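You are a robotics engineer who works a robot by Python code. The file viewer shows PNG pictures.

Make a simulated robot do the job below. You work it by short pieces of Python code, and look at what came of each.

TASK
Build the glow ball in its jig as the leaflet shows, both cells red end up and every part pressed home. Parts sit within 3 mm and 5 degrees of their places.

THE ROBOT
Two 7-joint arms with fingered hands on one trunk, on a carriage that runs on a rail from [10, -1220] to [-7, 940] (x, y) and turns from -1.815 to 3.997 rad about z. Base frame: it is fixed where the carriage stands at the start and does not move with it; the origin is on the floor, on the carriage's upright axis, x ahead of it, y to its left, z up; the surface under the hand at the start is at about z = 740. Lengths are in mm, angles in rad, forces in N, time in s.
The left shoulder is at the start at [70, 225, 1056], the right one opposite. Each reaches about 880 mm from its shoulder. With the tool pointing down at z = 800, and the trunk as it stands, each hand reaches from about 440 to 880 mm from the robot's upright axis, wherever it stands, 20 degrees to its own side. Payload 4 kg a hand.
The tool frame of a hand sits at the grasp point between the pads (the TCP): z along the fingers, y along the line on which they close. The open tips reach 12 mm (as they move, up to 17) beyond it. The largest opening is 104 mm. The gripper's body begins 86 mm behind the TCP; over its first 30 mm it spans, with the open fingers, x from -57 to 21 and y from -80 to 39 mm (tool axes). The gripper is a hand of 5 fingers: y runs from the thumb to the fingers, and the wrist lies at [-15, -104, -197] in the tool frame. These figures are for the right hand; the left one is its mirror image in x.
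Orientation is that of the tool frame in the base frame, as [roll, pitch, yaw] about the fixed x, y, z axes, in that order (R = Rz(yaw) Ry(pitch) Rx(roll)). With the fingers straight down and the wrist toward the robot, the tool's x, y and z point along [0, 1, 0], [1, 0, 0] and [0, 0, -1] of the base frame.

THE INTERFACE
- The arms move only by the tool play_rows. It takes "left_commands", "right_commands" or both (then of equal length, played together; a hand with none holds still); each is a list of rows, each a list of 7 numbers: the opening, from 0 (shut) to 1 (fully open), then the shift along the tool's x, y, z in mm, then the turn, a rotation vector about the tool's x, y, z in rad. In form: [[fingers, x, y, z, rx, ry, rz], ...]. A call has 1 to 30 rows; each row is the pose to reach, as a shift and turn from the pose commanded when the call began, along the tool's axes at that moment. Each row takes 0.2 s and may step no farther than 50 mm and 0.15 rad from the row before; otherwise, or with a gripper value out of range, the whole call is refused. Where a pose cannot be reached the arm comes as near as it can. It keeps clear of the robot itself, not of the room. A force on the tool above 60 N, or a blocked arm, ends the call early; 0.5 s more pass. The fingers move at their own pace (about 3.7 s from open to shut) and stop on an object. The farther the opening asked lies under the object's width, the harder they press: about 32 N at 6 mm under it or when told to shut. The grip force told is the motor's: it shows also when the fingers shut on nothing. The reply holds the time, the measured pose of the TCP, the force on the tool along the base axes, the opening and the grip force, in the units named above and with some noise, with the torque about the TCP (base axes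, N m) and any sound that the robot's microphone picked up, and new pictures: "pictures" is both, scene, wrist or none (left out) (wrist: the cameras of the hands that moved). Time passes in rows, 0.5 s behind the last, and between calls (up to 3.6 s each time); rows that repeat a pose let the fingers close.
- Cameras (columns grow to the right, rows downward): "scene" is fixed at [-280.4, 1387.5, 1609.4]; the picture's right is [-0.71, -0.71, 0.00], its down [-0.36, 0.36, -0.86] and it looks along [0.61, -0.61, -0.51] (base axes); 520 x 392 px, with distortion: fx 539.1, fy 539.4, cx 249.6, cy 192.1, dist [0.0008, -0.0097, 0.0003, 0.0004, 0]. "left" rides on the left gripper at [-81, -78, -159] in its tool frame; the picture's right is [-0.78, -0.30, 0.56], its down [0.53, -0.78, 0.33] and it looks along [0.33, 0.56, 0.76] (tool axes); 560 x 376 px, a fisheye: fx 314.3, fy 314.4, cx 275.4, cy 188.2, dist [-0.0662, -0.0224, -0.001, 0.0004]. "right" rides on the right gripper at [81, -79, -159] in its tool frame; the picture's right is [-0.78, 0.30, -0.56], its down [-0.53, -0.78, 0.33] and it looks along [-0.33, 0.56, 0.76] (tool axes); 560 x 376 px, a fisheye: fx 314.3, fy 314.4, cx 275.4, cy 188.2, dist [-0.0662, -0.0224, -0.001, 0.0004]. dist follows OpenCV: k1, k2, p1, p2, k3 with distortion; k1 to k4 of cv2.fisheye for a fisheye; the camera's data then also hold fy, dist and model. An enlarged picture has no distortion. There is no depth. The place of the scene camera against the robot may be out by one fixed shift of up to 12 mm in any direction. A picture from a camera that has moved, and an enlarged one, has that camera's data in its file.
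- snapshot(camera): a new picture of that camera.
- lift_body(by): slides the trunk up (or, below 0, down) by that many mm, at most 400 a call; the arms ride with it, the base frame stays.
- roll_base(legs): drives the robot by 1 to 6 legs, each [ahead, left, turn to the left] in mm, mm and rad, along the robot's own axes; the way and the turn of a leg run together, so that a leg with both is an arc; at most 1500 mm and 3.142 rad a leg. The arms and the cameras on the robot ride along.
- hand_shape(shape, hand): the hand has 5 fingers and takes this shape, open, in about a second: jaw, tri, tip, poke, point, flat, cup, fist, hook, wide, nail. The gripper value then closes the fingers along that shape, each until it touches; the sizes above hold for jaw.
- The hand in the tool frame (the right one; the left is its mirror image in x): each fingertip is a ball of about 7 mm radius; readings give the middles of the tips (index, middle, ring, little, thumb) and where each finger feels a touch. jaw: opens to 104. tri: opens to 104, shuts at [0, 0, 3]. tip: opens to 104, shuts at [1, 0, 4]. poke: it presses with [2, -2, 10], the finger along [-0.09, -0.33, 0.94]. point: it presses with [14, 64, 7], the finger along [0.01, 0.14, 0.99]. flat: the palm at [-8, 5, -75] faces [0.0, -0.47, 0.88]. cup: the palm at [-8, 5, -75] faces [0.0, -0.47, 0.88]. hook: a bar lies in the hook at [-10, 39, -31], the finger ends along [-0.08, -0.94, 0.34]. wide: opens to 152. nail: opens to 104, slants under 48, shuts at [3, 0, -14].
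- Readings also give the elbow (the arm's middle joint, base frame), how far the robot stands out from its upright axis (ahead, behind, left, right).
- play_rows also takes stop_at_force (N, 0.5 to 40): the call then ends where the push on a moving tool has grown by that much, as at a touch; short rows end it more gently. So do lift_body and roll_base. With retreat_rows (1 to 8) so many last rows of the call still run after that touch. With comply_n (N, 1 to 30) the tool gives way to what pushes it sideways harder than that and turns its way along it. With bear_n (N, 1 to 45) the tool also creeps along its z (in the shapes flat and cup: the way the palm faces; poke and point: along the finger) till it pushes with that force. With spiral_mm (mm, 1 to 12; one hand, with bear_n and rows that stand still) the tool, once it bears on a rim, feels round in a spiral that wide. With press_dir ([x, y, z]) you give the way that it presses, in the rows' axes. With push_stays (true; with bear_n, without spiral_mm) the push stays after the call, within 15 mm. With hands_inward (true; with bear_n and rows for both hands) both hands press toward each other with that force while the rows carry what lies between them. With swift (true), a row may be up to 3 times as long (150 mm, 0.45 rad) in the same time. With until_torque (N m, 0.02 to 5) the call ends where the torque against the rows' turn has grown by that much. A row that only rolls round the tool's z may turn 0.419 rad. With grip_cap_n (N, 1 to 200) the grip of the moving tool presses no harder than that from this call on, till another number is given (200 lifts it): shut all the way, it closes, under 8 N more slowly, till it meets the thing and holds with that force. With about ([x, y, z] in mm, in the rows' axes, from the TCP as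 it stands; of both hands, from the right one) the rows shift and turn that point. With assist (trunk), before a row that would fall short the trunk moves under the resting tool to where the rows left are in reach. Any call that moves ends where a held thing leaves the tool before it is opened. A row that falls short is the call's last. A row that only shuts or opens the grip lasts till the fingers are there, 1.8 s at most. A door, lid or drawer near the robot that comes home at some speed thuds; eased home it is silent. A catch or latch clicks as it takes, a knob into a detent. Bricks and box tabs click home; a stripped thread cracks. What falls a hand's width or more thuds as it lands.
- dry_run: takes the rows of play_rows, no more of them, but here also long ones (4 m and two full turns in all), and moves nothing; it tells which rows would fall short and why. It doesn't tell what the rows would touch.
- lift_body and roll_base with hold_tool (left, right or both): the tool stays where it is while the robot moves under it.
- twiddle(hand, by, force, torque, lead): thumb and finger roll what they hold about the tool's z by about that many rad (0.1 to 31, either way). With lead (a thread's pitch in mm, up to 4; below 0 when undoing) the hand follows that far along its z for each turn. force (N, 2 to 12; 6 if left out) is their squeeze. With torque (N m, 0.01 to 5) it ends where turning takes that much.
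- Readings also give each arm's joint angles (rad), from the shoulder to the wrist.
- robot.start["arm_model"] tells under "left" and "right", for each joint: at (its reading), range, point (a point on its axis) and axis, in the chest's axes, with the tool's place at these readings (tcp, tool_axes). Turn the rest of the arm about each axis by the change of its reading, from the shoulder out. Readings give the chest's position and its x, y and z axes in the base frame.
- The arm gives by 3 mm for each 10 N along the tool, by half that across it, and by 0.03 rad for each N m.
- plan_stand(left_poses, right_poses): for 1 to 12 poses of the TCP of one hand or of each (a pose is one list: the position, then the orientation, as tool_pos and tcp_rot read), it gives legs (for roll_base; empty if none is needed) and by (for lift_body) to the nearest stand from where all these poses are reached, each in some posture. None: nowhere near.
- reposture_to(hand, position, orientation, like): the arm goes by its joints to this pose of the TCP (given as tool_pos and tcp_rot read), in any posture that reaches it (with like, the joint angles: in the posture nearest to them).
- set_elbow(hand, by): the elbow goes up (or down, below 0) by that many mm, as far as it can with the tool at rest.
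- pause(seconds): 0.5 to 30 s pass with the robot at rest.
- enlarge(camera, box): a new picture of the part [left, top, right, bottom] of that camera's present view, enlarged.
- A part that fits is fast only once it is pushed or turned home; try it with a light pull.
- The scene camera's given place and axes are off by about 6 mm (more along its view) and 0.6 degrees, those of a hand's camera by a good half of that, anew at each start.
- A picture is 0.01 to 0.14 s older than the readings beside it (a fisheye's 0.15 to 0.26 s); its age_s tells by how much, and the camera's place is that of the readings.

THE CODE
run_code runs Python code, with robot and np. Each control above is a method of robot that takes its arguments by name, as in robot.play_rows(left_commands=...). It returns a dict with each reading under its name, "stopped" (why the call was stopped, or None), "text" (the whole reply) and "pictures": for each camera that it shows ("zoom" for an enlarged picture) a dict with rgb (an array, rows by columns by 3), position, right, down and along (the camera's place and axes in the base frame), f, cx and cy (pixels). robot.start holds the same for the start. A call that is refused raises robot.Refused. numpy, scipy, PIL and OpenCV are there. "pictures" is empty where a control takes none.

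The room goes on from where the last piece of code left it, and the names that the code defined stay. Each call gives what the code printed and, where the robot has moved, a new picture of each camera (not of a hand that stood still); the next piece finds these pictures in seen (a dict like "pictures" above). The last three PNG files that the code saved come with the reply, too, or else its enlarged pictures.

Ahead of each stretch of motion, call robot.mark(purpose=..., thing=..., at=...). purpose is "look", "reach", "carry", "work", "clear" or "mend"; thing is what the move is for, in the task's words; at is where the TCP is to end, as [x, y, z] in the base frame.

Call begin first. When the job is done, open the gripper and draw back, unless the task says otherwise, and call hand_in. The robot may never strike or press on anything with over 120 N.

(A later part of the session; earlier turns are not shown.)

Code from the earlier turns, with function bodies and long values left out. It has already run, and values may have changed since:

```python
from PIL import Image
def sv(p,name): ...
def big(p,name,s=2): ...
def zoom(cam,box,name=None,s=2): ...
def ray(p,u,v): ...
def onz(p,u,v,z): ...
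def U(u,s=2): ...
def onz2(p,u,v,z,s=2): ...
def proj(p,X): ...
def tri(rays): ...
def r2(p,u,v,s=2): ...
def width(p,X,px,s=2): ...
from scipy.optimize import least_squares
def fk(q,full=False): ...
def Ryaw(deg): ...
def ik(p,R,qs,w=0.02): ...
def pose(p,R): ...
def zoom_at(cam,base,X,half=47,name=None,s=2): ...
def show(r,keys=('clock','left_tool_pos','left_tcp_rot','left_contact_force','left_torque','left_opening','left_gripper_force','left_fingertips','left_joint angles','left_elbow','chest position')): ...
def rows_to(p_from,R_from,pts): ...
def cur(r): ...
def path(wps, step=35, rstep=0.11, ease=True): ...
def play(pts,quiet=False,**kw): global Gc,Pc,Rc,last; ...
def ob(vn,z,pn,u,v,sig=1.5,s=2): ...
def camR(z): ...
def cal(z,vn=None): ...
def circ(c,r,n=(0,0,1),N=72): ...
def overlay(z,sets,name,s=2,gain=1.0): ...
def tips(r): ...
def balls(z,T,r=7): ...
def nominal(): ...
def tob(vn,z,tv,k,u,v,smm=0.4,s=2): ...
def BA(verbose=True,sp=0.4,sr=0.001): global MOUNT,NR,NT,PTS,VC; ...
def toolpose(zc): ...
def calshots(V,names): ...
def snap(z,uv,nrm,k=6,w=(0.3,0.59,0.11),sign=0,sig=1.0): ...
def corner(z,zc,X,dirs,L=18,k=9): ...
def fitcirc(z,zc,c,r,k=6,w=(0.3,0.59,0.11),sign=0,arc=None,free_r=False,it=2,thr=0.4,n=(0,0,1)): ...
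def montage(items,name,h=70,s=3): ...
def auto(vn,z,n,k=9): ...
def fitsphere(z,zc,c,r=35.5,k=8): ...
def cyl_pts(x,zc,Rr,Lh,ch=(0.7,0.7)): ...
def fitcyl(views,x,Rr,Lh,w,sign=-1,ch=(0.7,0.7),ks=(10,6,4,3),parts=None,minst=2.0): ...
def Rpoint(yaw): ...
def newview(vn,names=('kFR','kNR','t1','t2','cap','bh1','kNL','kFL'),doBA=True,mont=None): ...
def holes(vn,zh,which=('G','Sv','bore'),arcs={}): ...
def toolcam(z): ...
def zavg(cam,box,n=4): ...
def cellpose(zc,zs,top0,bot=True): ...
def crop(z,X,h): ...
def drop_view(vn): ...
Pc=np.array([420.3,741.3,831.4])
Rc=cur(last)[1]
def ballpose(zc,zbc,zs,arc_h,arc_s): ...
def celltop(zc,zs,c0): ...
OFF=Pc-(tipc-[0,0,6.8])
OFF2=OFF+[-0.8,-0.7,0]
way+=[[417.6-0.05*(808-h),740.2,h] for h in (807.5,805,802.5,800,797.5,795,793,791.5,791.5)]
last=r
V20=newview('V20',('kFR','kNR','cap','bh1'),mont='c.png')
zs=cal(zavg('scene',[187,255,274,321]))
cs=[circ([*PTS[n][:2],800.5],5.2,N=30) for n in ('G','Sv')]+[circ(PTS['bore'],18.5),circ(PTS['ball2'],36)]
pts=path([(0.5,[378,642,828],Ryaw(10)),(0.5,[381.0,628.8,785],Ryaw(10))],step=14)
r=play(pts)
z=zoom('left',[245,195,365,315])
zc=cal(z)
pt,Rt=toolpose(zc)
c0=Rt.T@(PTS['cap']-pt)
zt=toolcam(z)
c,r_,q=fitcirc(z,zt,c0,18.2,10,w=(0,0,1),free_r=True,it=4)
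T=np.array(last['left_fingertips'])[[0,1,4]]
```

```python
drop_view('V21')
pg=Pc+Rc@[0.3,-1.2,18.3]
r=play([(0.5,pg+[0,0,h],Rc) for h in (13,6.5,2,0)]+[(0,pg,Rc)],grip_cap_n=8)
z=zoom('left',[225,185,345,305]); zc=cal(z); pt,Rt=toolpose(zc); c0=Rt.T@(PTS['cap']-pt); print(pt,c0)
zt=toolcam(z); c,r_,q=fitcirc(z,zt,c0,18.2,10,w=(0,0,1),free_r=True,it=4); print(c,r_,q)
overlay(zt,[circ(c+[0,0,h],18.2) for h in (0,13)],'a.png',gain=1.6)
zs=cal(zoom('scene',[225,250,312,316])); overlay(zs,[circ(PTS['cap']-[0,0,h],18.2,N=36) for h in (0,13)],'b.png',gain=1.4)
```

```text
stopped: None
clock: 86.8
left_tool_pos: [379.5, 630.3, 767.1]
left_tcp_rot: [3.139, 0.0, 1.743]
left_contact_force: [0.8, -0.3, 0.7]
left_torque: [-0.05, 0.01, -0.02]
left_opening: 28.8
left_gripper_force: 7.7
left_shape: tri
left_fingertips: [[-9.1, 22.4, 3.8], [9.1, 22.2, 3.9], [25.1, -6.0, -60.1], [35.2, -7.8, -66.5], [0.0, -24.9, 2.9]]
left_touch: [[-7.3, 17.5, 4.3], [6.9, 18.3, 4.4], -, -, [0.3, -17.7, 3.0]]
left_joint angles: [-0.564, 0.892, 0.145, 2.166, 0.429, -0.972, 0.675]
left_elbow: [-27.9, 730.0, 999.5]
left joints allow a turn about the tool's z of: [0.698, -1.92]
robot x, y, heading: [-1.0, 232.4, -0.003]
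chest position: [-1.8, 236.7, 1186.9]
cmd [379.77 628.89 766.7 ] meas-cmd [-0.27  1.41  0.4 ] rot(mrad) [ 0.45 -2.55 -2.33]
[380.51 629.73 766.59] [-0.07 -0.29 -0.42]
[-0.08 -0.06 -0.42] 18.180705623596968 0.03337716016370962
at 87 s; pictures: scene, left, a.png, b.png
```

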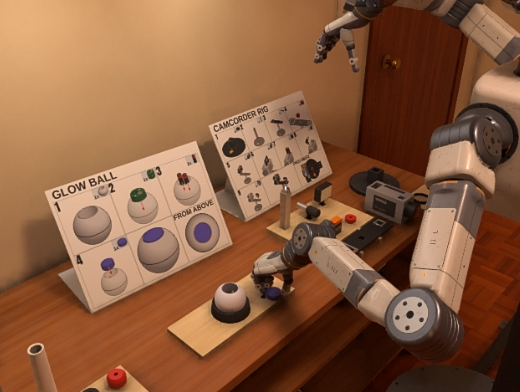

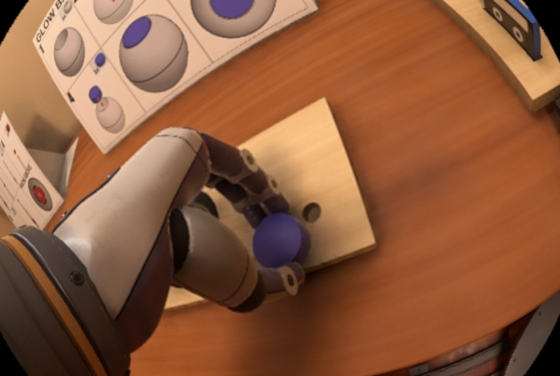

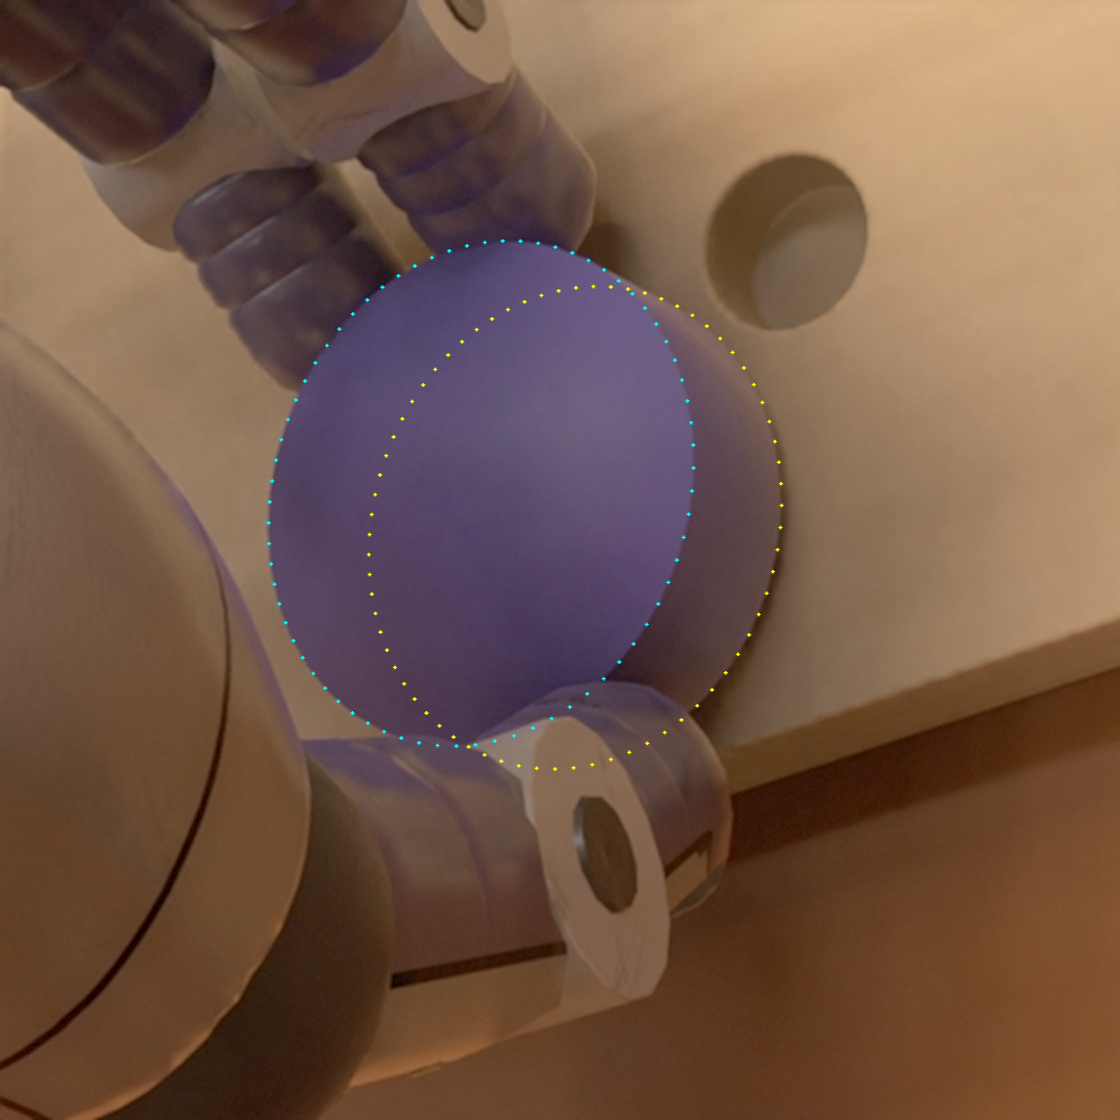

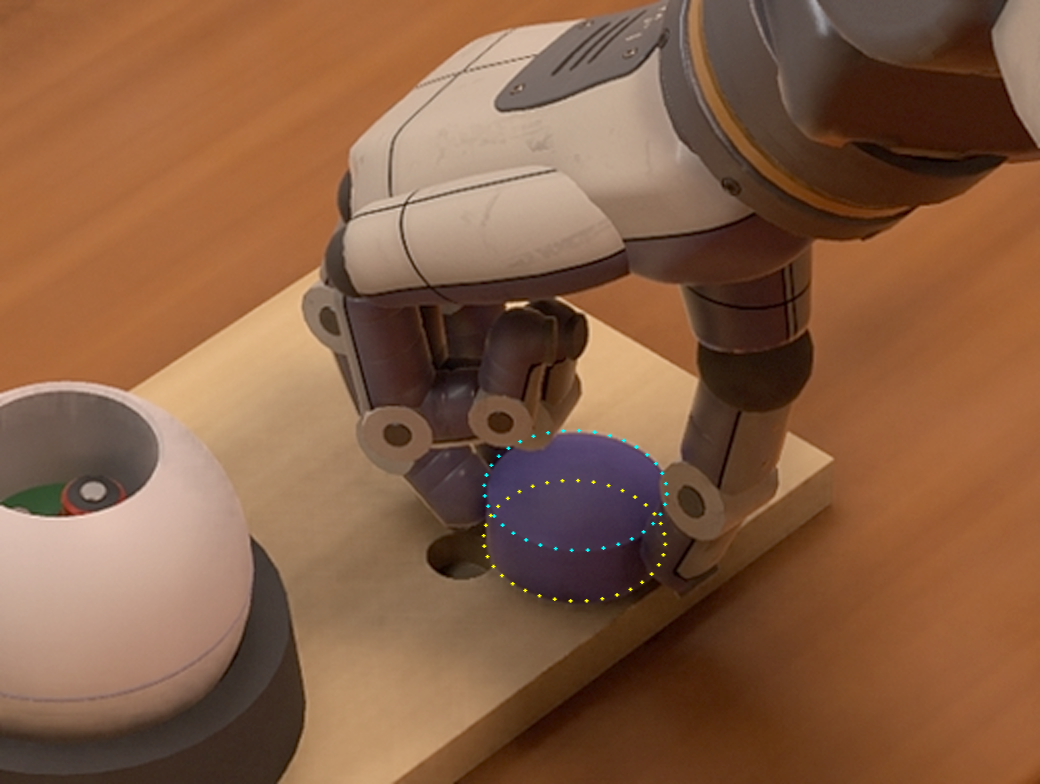

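```python
robot.mark(purpose='carry',thing='purple cap onto the ball',at=[419.1,732.6,826])
p0=Pc.copy()
pts=path([(0,p0+[0,0,30],Rc),(0,[389,652,832],Rc),(0,[410,708,847],Rc),(0,[419.1,731.6,836],Rc)],step=18); pts+=[pts[-1]]
r=play(pts)
V22=newview('V22',('kFR','kNR','bh1','kNL'),mont='c.png')
z=zavg('left',[232,185,362,315],2); zc=cal(z,'V22'); pt,Rt=toolpose(zc); zs=cal(zavg('scene',[187,255,274,321]))
zb=cal(zoom('left',[270,190,400,320]),'V22')
print('ball',fitsphere(zb,zb,PTS['ball2']),fitsphere(zs,zs,PTS['ball2']),PTS['ball2'],PTS['bore'])
print('rim',fitcirc(zb,zb,PTS['bore']+[0,0,1.15],19.65,6,sign=1,arc=[(200,310)]),fitcirc(zs,zs,PTS['bore']+[0,0,1.15],19.65,3,sign=1,arc=[(60,160)]))
def cappose(zc,zs,c0,ks=(10,5,3)):
    x=np.r_[c0,0,0]
    for k in ks:
        data=[]
        for z_ in (zc,zs):
            uv=proj(z_,circ(x[:3],18.2,[x[3],x[4],1])); nn=np.roll(uv,-1,0)-np.roll(uv,1,0); nn=nn[:,::-1]*[1,-1]; nn/=np.linalg.norm(nn,axis=1)[:,None]; nn*=np.sign(((uv-uv.mean(0))*nn).sum(1))[:,None]
            sc=z_['f']/np.linalg.norm(z_['position']-x[:3]); e,s=snap(z_,uv,nn,max(2,k*sc/7),(-0.3,-0.3,1),-1); ok=s>0.8; data.append((z_,e[ok],nn[ok],ok,sc))
        f=lambda x: np.concatenate([((proj(z_,circ(x[:3],18.2,[x[3],x[4],1]))[ok]-e)*nn).sum(1)/sc for z_,e,nn,ok,sc in data])
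        s=least_squares(f,x,loss='cauchy',f_scale=0.08,x_scale=[1,1,1,.03,.03]); x=s.x
    print('cap',x[:3],np.degrees(x[3:]),np.median(np.abs(s.fun)),[int(d[3].sum()) for d in data]); return x
x=cappose(zc,zs,pt+[0,0,0.3]); n=np.array([x[3],x[4],1])
cs=[circ(x[:3],18.2,n),circ(x[:3]-13*n,18.2,n),circ(PTS['bore']+[0,0,1.15],19.65)]
overlay(zc,cs,'a.png',gain=1.6); overlay(crop(zs,x[:3]-[0,0,12],90),cs,'b.png',s=6,gain=1.6)
```

```text
stopped: None
clock: 89.7
left_tool_pos: [418.9, 732.3, 836.2]
left_tcp_rot: [3.139, 0.0, 1.743]
left_contact_force: [0.7, -0.2, 0.1]
left_torque: [0.03, 0.02, -0.03]
left_opening: 29.3
left_gripper_force: 7.4
left_shape: tri
left_fingertips: [[-8.7, 21.2, 4.0], [9.1, 22.2, 3.9], [24.9, -5.0, -65.2], [36.8, -5.6, -71.3], [0.0, -24.9, 2.9]]
left_touch: [[-6.1, 16.6, 4.1], [7.2, 17.3, 3.3], -, -, [-0.2, -17.6, 3.2]]
left_joint angles: [-0.635, 1.103, 0.454, 1.99, 0.869, -0.92, 0.452]
left_elbow: [-3.8, 770.3, 1061.1]
left joints allow a turn about the tool's z of: [3.316, -1.396]
robot x, y, heading: [-1.0, 232.3, -0.003]
chest position: [-1.6, 237.4, 1186.5]
cmd [419.1 731.6 836. ] meas-cmd [-0.2  0.7  0.2] rot(mrad) [ 0.45 -2.55 -2.33]
V22 cam corr [ 0.29 -0.78 -0.32] tool [418.73 731.46 835.75] res [('kFR', 0.0), ('kNR', 0.1), ('bh1', 0.2), ('kNL', 0.2)]
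ball (array([419.11, 732.52, 786.42]), np.float64(35.90037750128111), np.float64(0.03264731397418075)) (array([419.25, 732.42, 786.42]), np.float64(35.89196411833423), np.float64(0.041854369926923596)) [419.06 732.61 786.42] [419.14 732.64 815.33]
rim (array([419.2 , 732.7 , 816.48]), 19.65, 0.02188196607709969) (array([419.27, 732.13, 816.48]), 19.65, 0.024467911026164302)
cap [418.76 730.96 836.61] [ 1.21 -0.86] 0.19306088114954764 [70, 67]
at 90 s; pictures: scene, left, c.png, a.png, b.png
```

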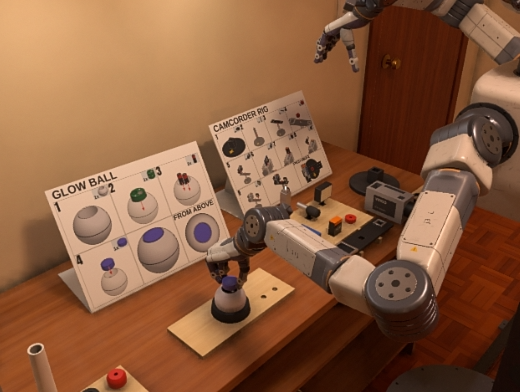

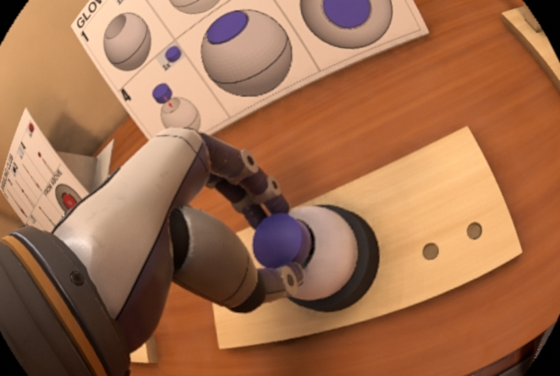

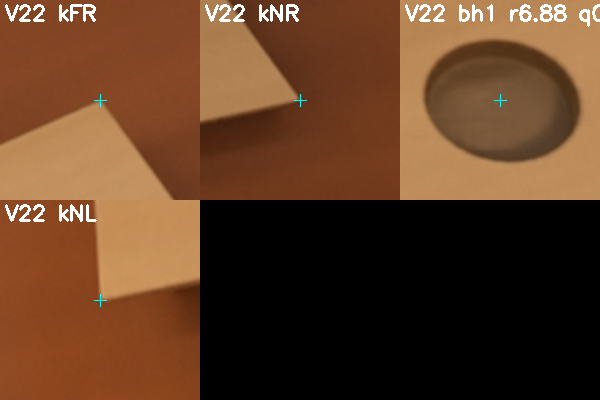

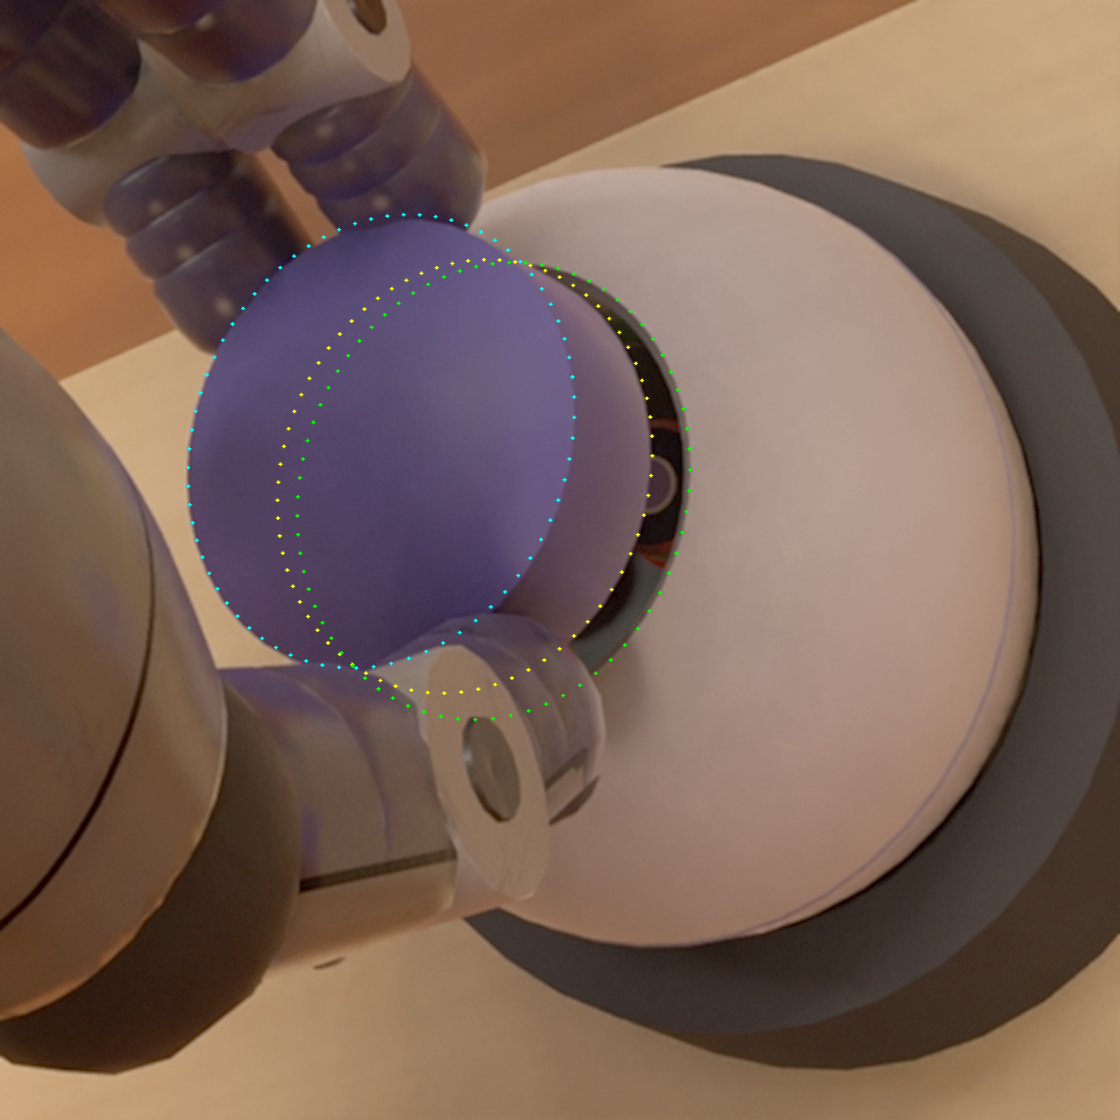

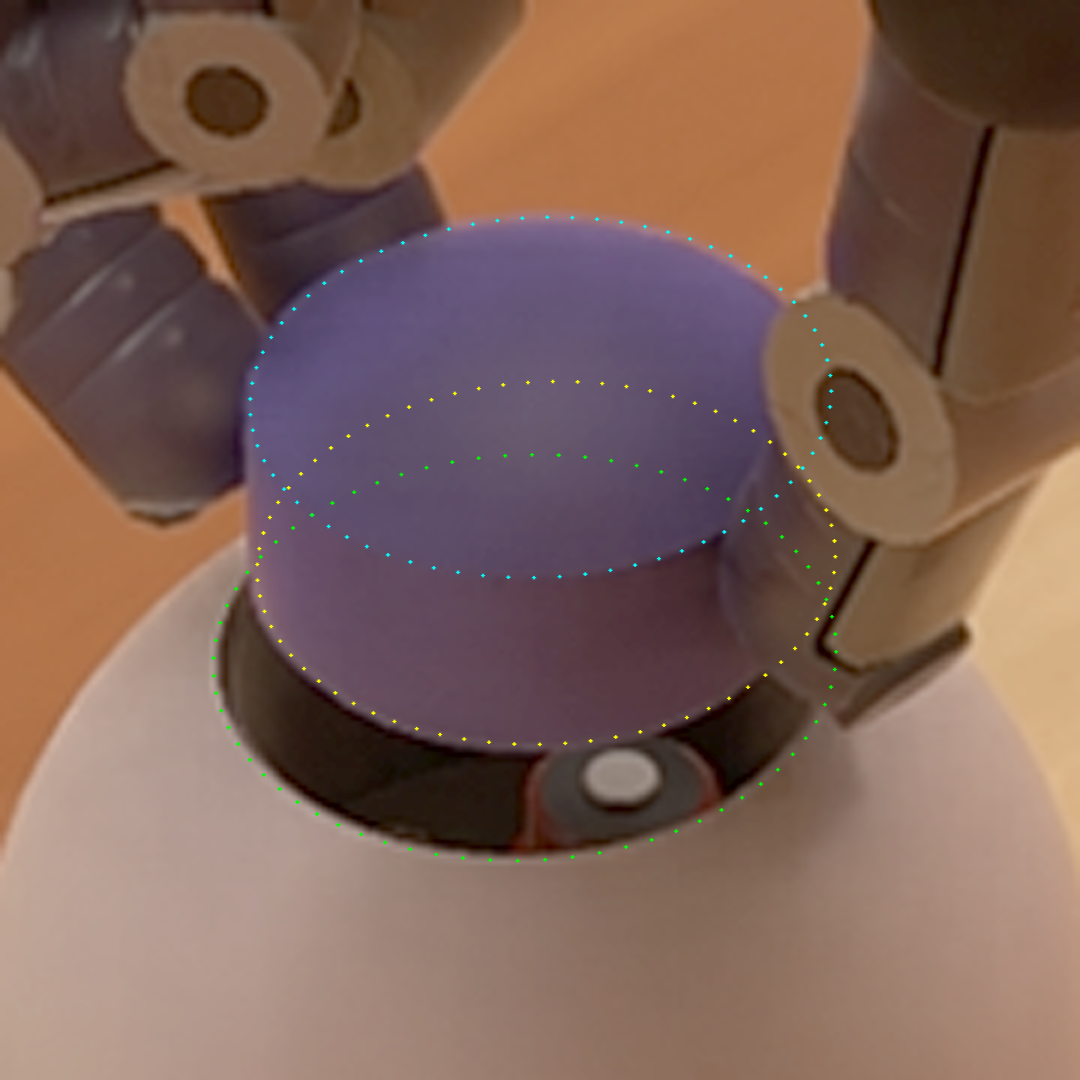

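```python
pg=Pc+[0.5,1.4,-9.2]
r=play([(0,pg+[0,0,h],Rc) for h in (7,4.5,2,0)],stop_at_force=5)
zs=cal(zavg('scene',[187,255,274,321])); zc=cal(zoom('left',[232,185,362,315]))
cs=[circ([419.15,732.6,827.2],18.2),circ(PTS['bore']+[0,0,1.15],19.65),circ(PTS['ball2'],36)]
overlay(zc,cs,'a.png',gain=1.6); overlay(crop(zs,[419,732,815],110),cs,'b.png',s=5,gain=1.6)
```

```text
stopped: None
clock: 91.0
left_tool_pos: [419.1, 733.5, 827.5]
left_tcp_rot: [3.137, -0.002, 1.741]
left_contact_force: [0.4, -0.3, 1.2]
left_torque: [0.01, -0.03, 0.0]
left_opening: 29.3
left_gripper_force: 7.8
left_shape: tri
left_fingertips: [[-8.8, 21.8, 4.2], [9.1, 22.2, 3.9], [24.9, -5.0, -65.2], [36.8, -5.6, -71.3], [0.0, -24.9, 2.9]]
left_touch: [[-6.9, 16.7, 4.3], [6.3, 17.3, 5.7], -, -, [0.2, -17.4, 2.8]]
left_joint angles: [-0.627, 1.094, 0.426, 1.974, 0.853, -0.897, 0.449]
left_elbow: [-3.2, 768.1, 1057.3]
left joints allow a turn about the tool's z of: [3.316, -1.396]
robot x, y, heading: [-1.0, 232.4, -0.003]
chest position: [-1.6, 237.2, 1186.5]
cmd [419.6 733.  826.8] meas-cmd [-0.5  0.5  0.7] rot(mrad) [ 2.76 -4.18 -4.33]
at 91 s; pictures: scene, left, a.png, b.png
```

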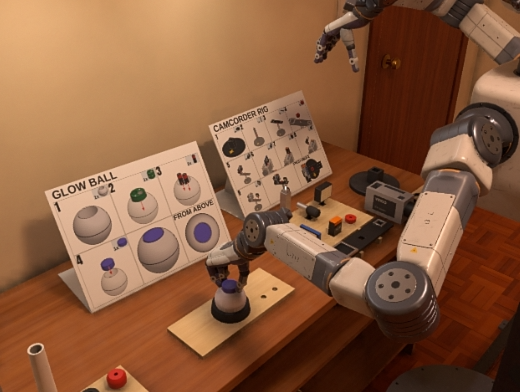

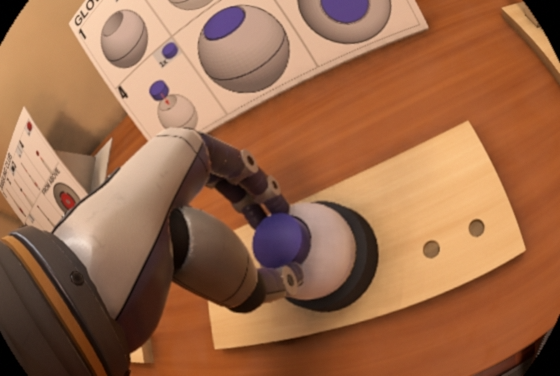

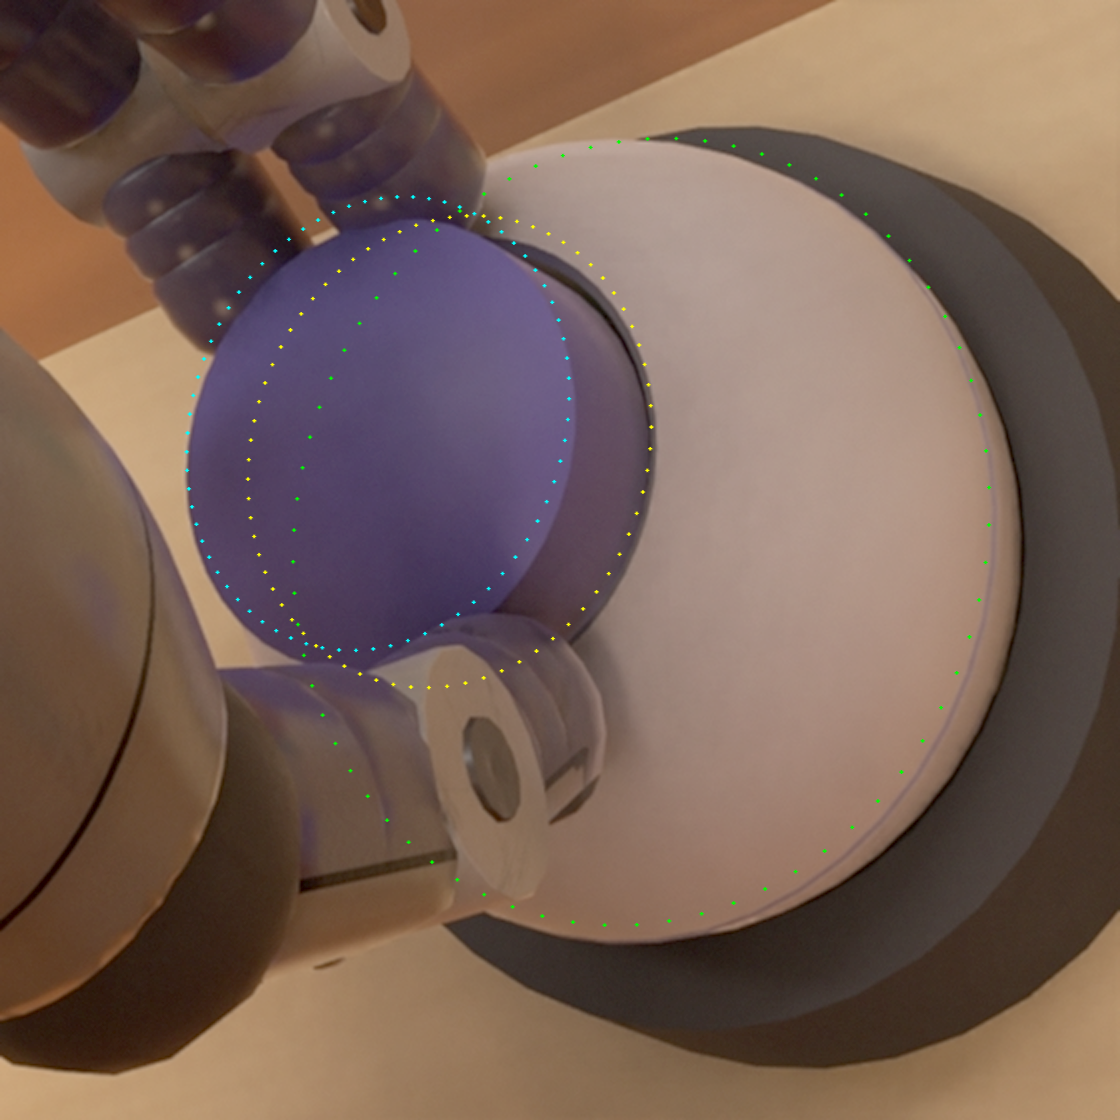

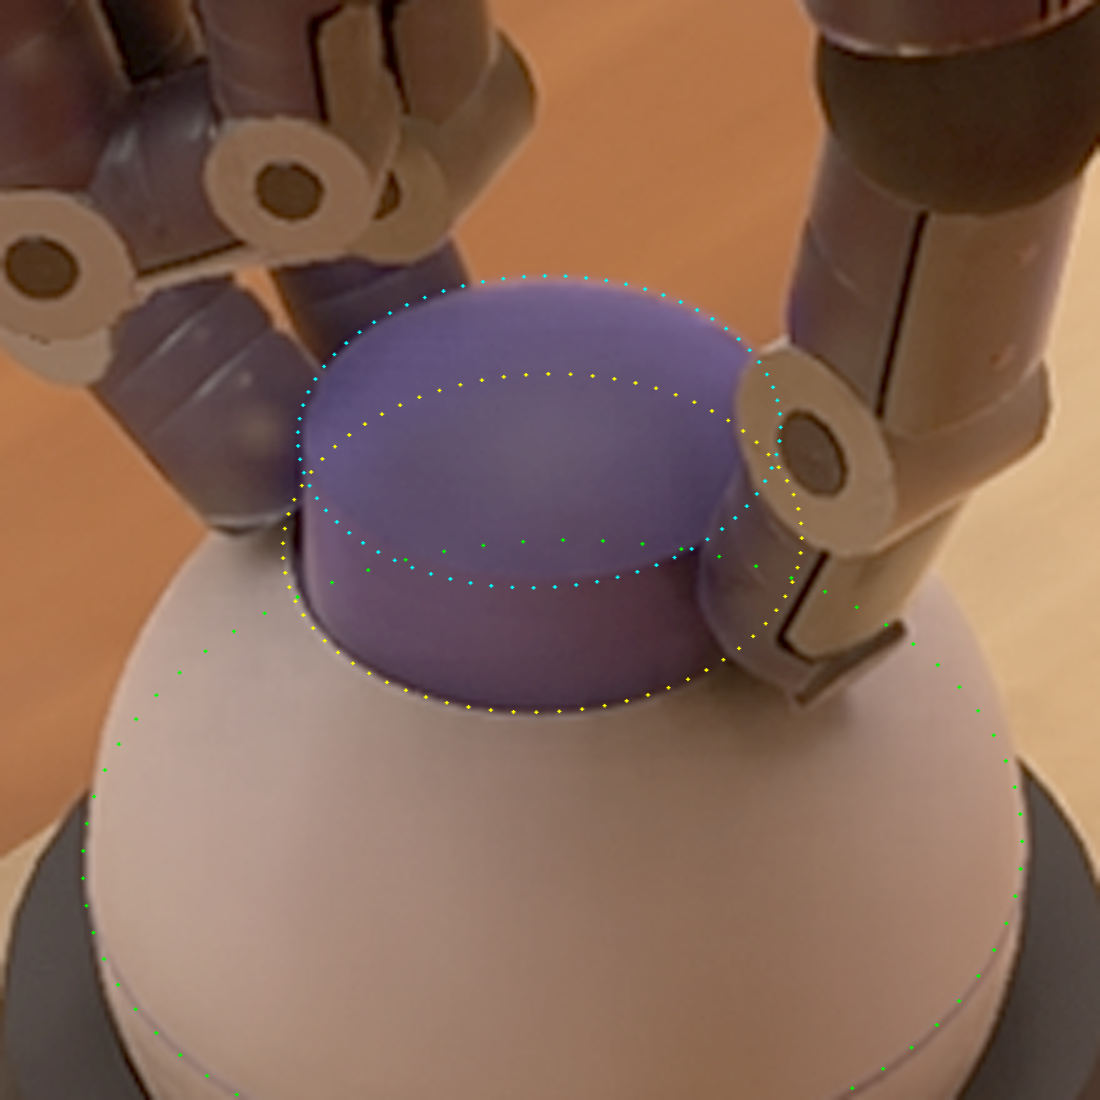

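```python
p0=Pc.copy()
robot.mark(purpose='clear',thing='purple cap',at=[419.5,733,844])
r=play([(0.45,p0,Rc)]+[(0.45,p0+[0,0,h],Rc) for h in (5,12,17)])
zs=cal(zavg('scene',[187,255,274,321])); zc=cal(zoom('left',[232,185,362,315]))
cs=[circ([419.15,732.6,817.2],18.2),circ(PTS['bore']+[0,0,1.15],19.65),circ(PTS['ball2'],36)]
overlay(zc,[],'a.png',gain=1.6); overlay(crop(zs,[419,732,815],110),cs,'b.png',s=5,gain=1.6)
```

```text
stopped: None
clock: 93.0
left_tool_pos: [419.9, 734.3, 844.6]
left_tcp_rot: [3.139, -0.002, 1.741]
left_contact_force: [0.1, -0.6, 0.0]
left_torque: [-0.02, 0.0, -0.03]
left_opening: 46.9
left_gripper_force: 0.2
left_shape: tri
left_fingertips: [[-8.5, 30.0, 4.1], [8.6, 29.5, 3.7], [24.4, -7.2, -56.3], [37.1, -8.0, -62.5], [-0.4, -32.1, 3.1]]
left_joint angles: [-0.639, 1.105, 0.476, 1.995, 0.883, -0.935, 0.443]
left_elbow: [-2.4, 770.9, 1056.7]
left joints allow a turn about the tool's z of: [3.316, -1.396]
robot x, y, heading: [-1.0, 232.4, -0.003]
chest position: [-1.6, 237.5, 1186.5]
cmd [419.6 733.  843.8] meas-cmd [0.3 1.3 0.8] rot(mrad) [ 2.42 -2.21 -4.33]
at 93 s; pictures: scene, left, a.png, b.png
```

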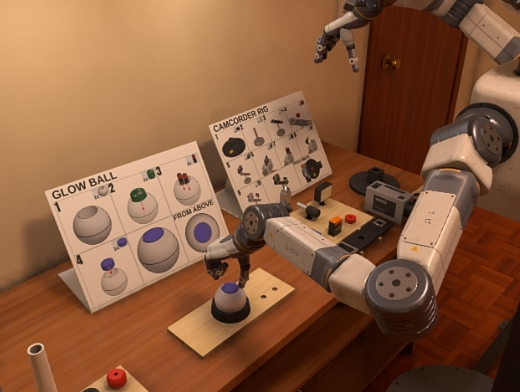

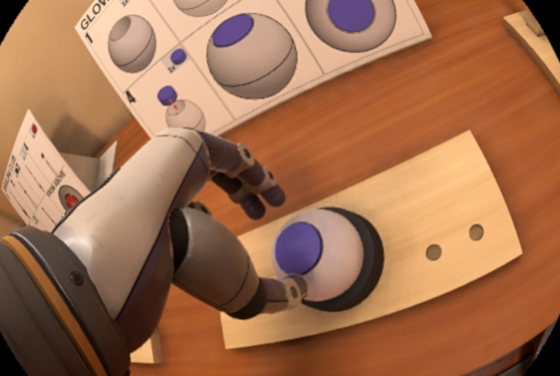

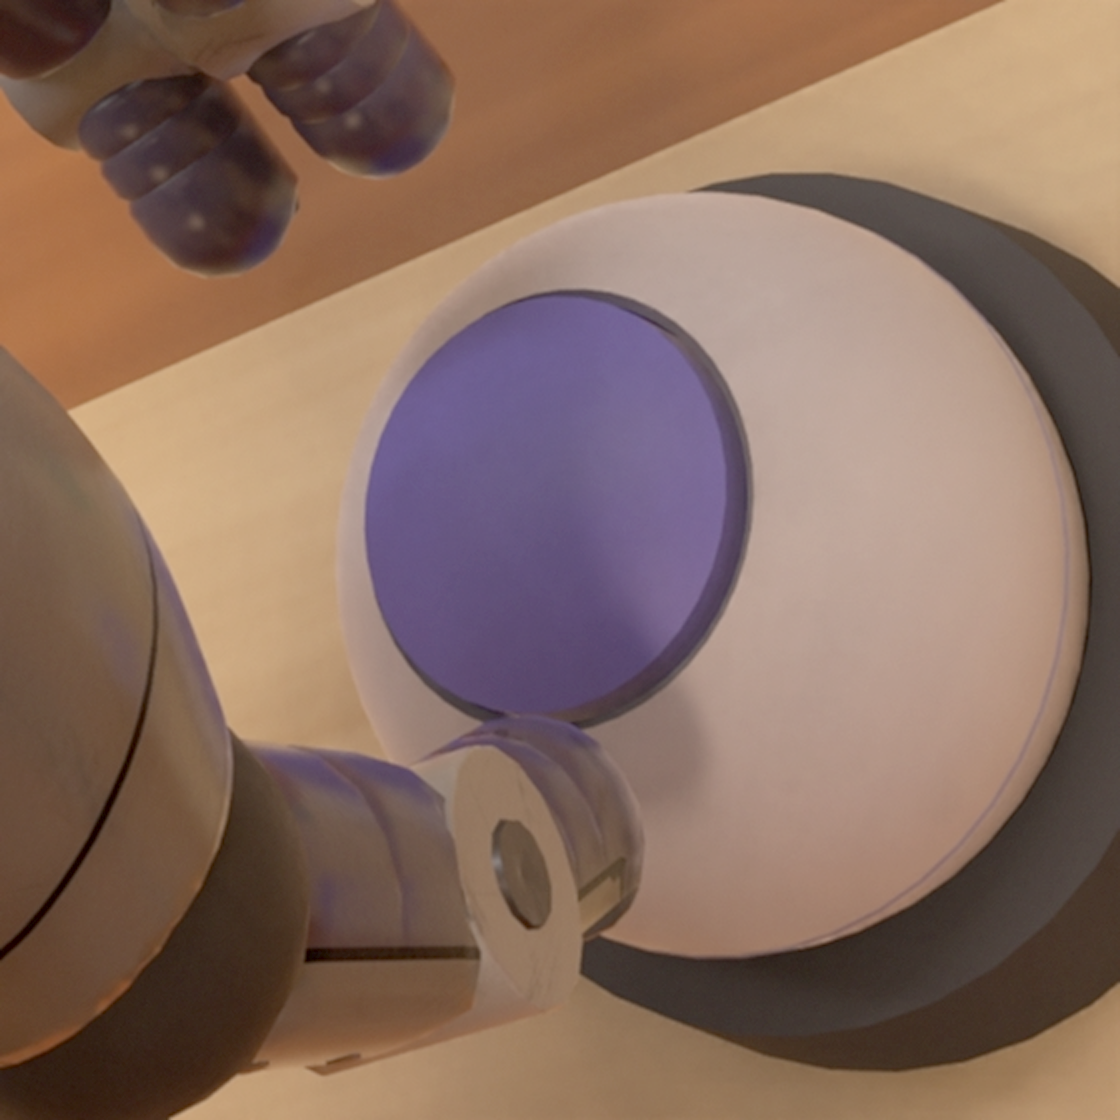

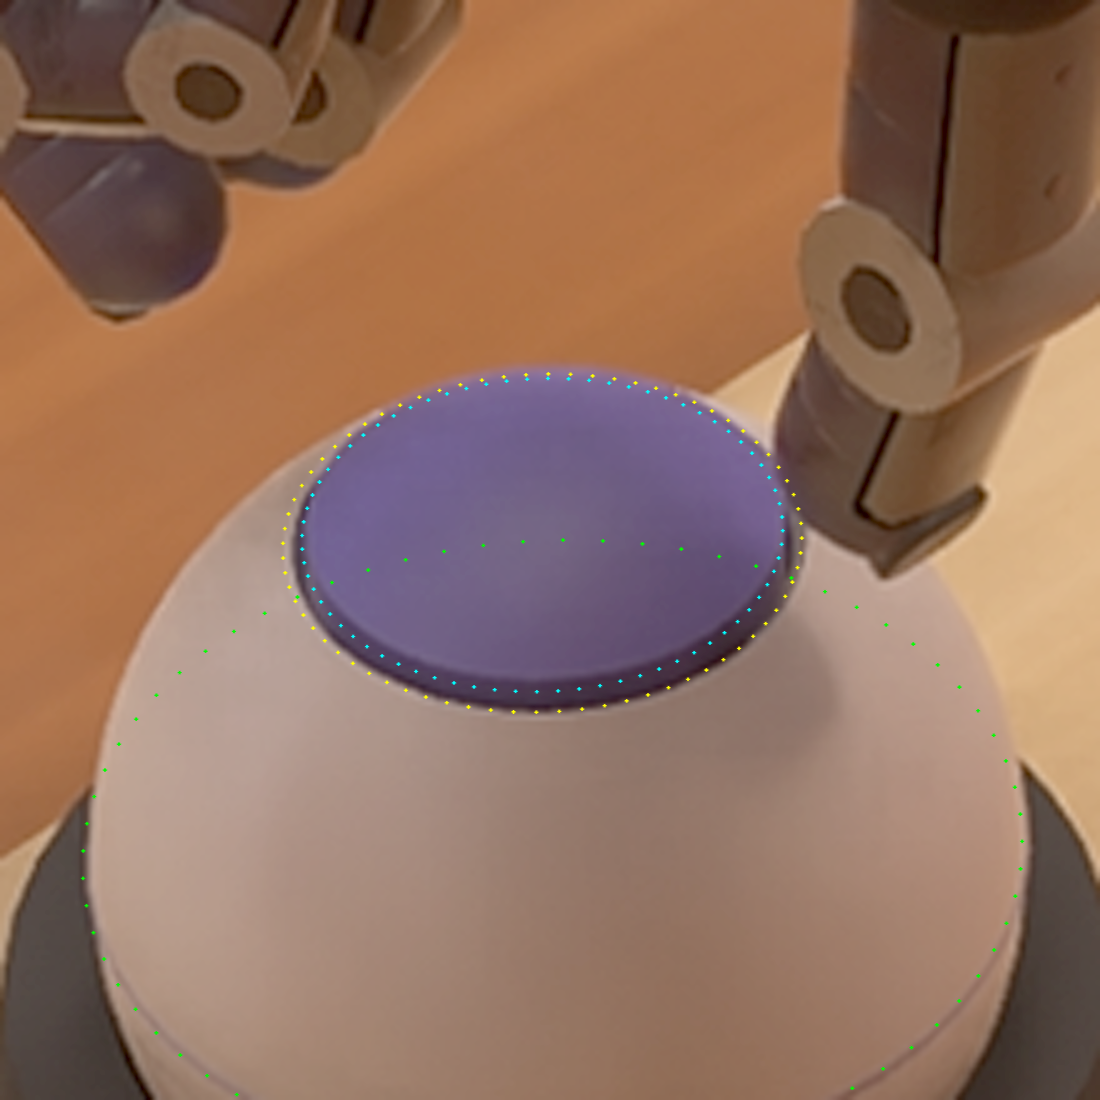

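```python
robot.mark(purpose='work',thing='press the purple cap home',at=[420,732.8,828])
xy=[420.2,732.3]
r=play([(0.05,np.array(xy+[h]),Rc) for h in (843,841.5,840,838.5,837,835.5,834,832,830,828,826,824,822.5,822.5,822.5)],stop_at_force=22)
zs=cal(zavg('scene',[187,255,274,321])); overlay(crop(zs,[419,732,815],110),cs,'b.png',s=5,gain=1.6)
```

```text
stopped: None
clock: 96.5
left_tool_pos: [421.0, 731.2, 831.4]
left_tcp_rot: [3.13, -0.005, 1.741]
left_contact_force: [-1.2, 1.4, 16.7]
left_mean force: [-1.88, 1.06, 15.51]
left_torque: [0.02, 0.07, 0.02]
left_opening: 4.9
left_gripper_force: 0.1
left_shape: tri
left_fingertips: [[-8.1, 9.2, 4.7], [8.8, 9.0, 2.5], [24.4, -7.2, -56.3], [37.1, -8.0, -62.5], [-0.3, -10.3, 2.9]]
left_touch: [-, [3.9, 7.9, 10.8], -, -, [0.9, -14.5, 11.7]]
left_joint angles: [-0.613, 1.1, 0.417, 1.974, 0.848, -0.902, 0.454]
left_elbow: [-0.9, 767.6, 1058.5]
left joints allow a turn about the tool's z of: [3.316, -1.396]
robot x, y, heading: [-1.0, 232.4, -0.003]
chest position: [-4.4, 236.0, 1187.0]
heard: snap
cmd [420.2 732.3 822.5] meas-cmd [ 0.8 -1.1  8.9] rot(mrad) [  6.91 -10.56  -4.36]
at 96 s; pictures: scene, left, b.png
```

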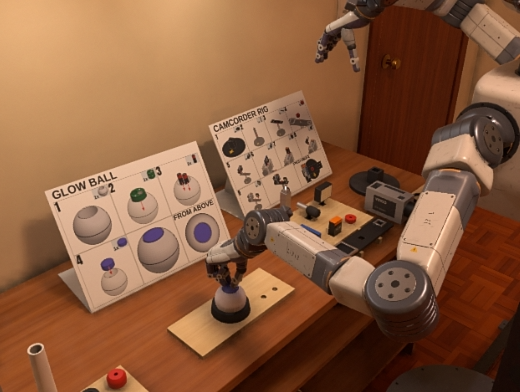

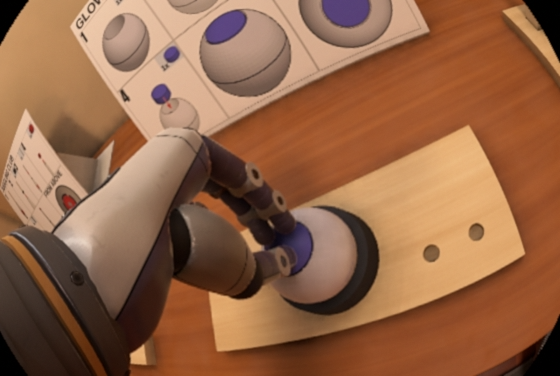

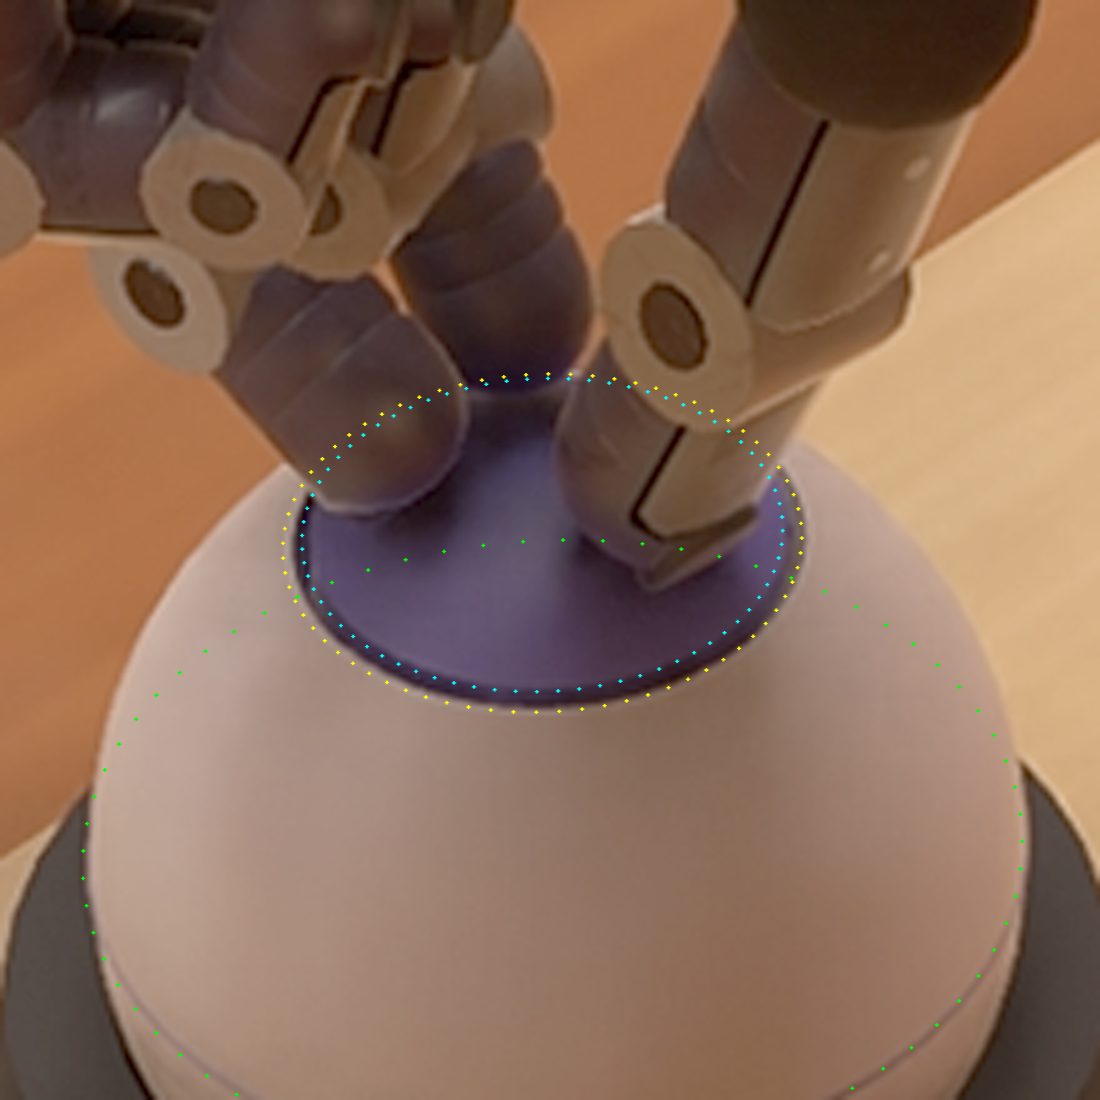

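```python
robot.mark(purpose='clear',thing='finished glow ball',at=[400,715,950])
p0=Pc.copy()
r=play(path([(0.05,p0+[0,0,20],Rc),(1.0,[414,727,890],Rc),(1.0,[400,715,950],Rc)],step=14))
r=robot.pause(seconds=1.0); last=r; print(r['left_opening'],r.get('heard'))
V23=newview('V23',('kFR','kNR','bh1'),mont='c.png')
z=zoom_at('left',cal(V23['base']),[419,732,795]); zc=cal(z,'V23'); zs=cal(zavg('scene',[187,260,274,326]))
print('ball',fitsphere(zc,zc,PTS['ball2']),fitsphere(zs,zs,PTS['ball2']),'start',PTS['ball'])
x=cappose(zc,zs,[419.15,732.6,817.2])
overlay(zc,[],'a.png',gain=1.2); overlay(zs,[circ(PTS['ball'],36,N=36)],'b.png',gain=1.2)
a=robot.start['pictures']['scene']['rgb']; b_=robot.snapshot(camera='scene')['pictures']['scene']['rgb']
Image.fromarray(np.hstack([a,b_])).resize((1560,588),Image.LANCZOS).save('c.png')
```

```text
stopped: None
clock: 99.2
left_tool_pos: [399.5, 715.6, 950.3]
left_tcp_rot: [3.138, -0.002, 1.745]
left_contact_force: [-0.3, -0.4, -0.4]
left_torque: [0.03, -0.03, 0.03]
left_opening: 103.0
left_gripper_force: 0.1
left_shape: tri
left_fingertips: [[-8.1, 57.6, 3.5], [7.7, 59.2, 4.0], [24.4, -7.2, -56.3], [37.1, -8.0, -62.5], [-0.3, -59.8, 0.9]]
left_joint angles: [-0.681, 1.094, 0.819, 2.189, 1.045, -1.248, 0.431]
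left_elbow: [-11.3, 772.0, 1067.4]
left joints allow a turn about the tool's z of: [3.491, -2.967]
robot x, y, heading: [-1.0, 232.4, -0.003]
chest position: [-1.9, 237.1, 1185.8]
cmd [400. 715. 950.] meas-cmd [-0.5  0.6  0.3] rot(mrad) [ 2.59 -3.19 -0.33]
103.0 None
V23 cam corr [-0.11 -0.29  0.26] tool [399.98 715.34 948.82] res [('kFR', 0.4), ('kNR', 0.2), ('bh1', 0.2)]
ball (array([418.48, 732.12, 786.44]), np.float64(35.82312001197188), np.float64(0.03262086629912275)) (array([418.65, 732.39, 786.44]), np.float64(35.88738791925651), np.float64(0.047667710155444354)) start [418.86 732.59 786.48]
cap [418.68 732.23 817.04] [0.38 0.25] 0.052983643893805485 [72, 72]
at 100 s; pictures: scene, left, a.png, b.png, c.png
```

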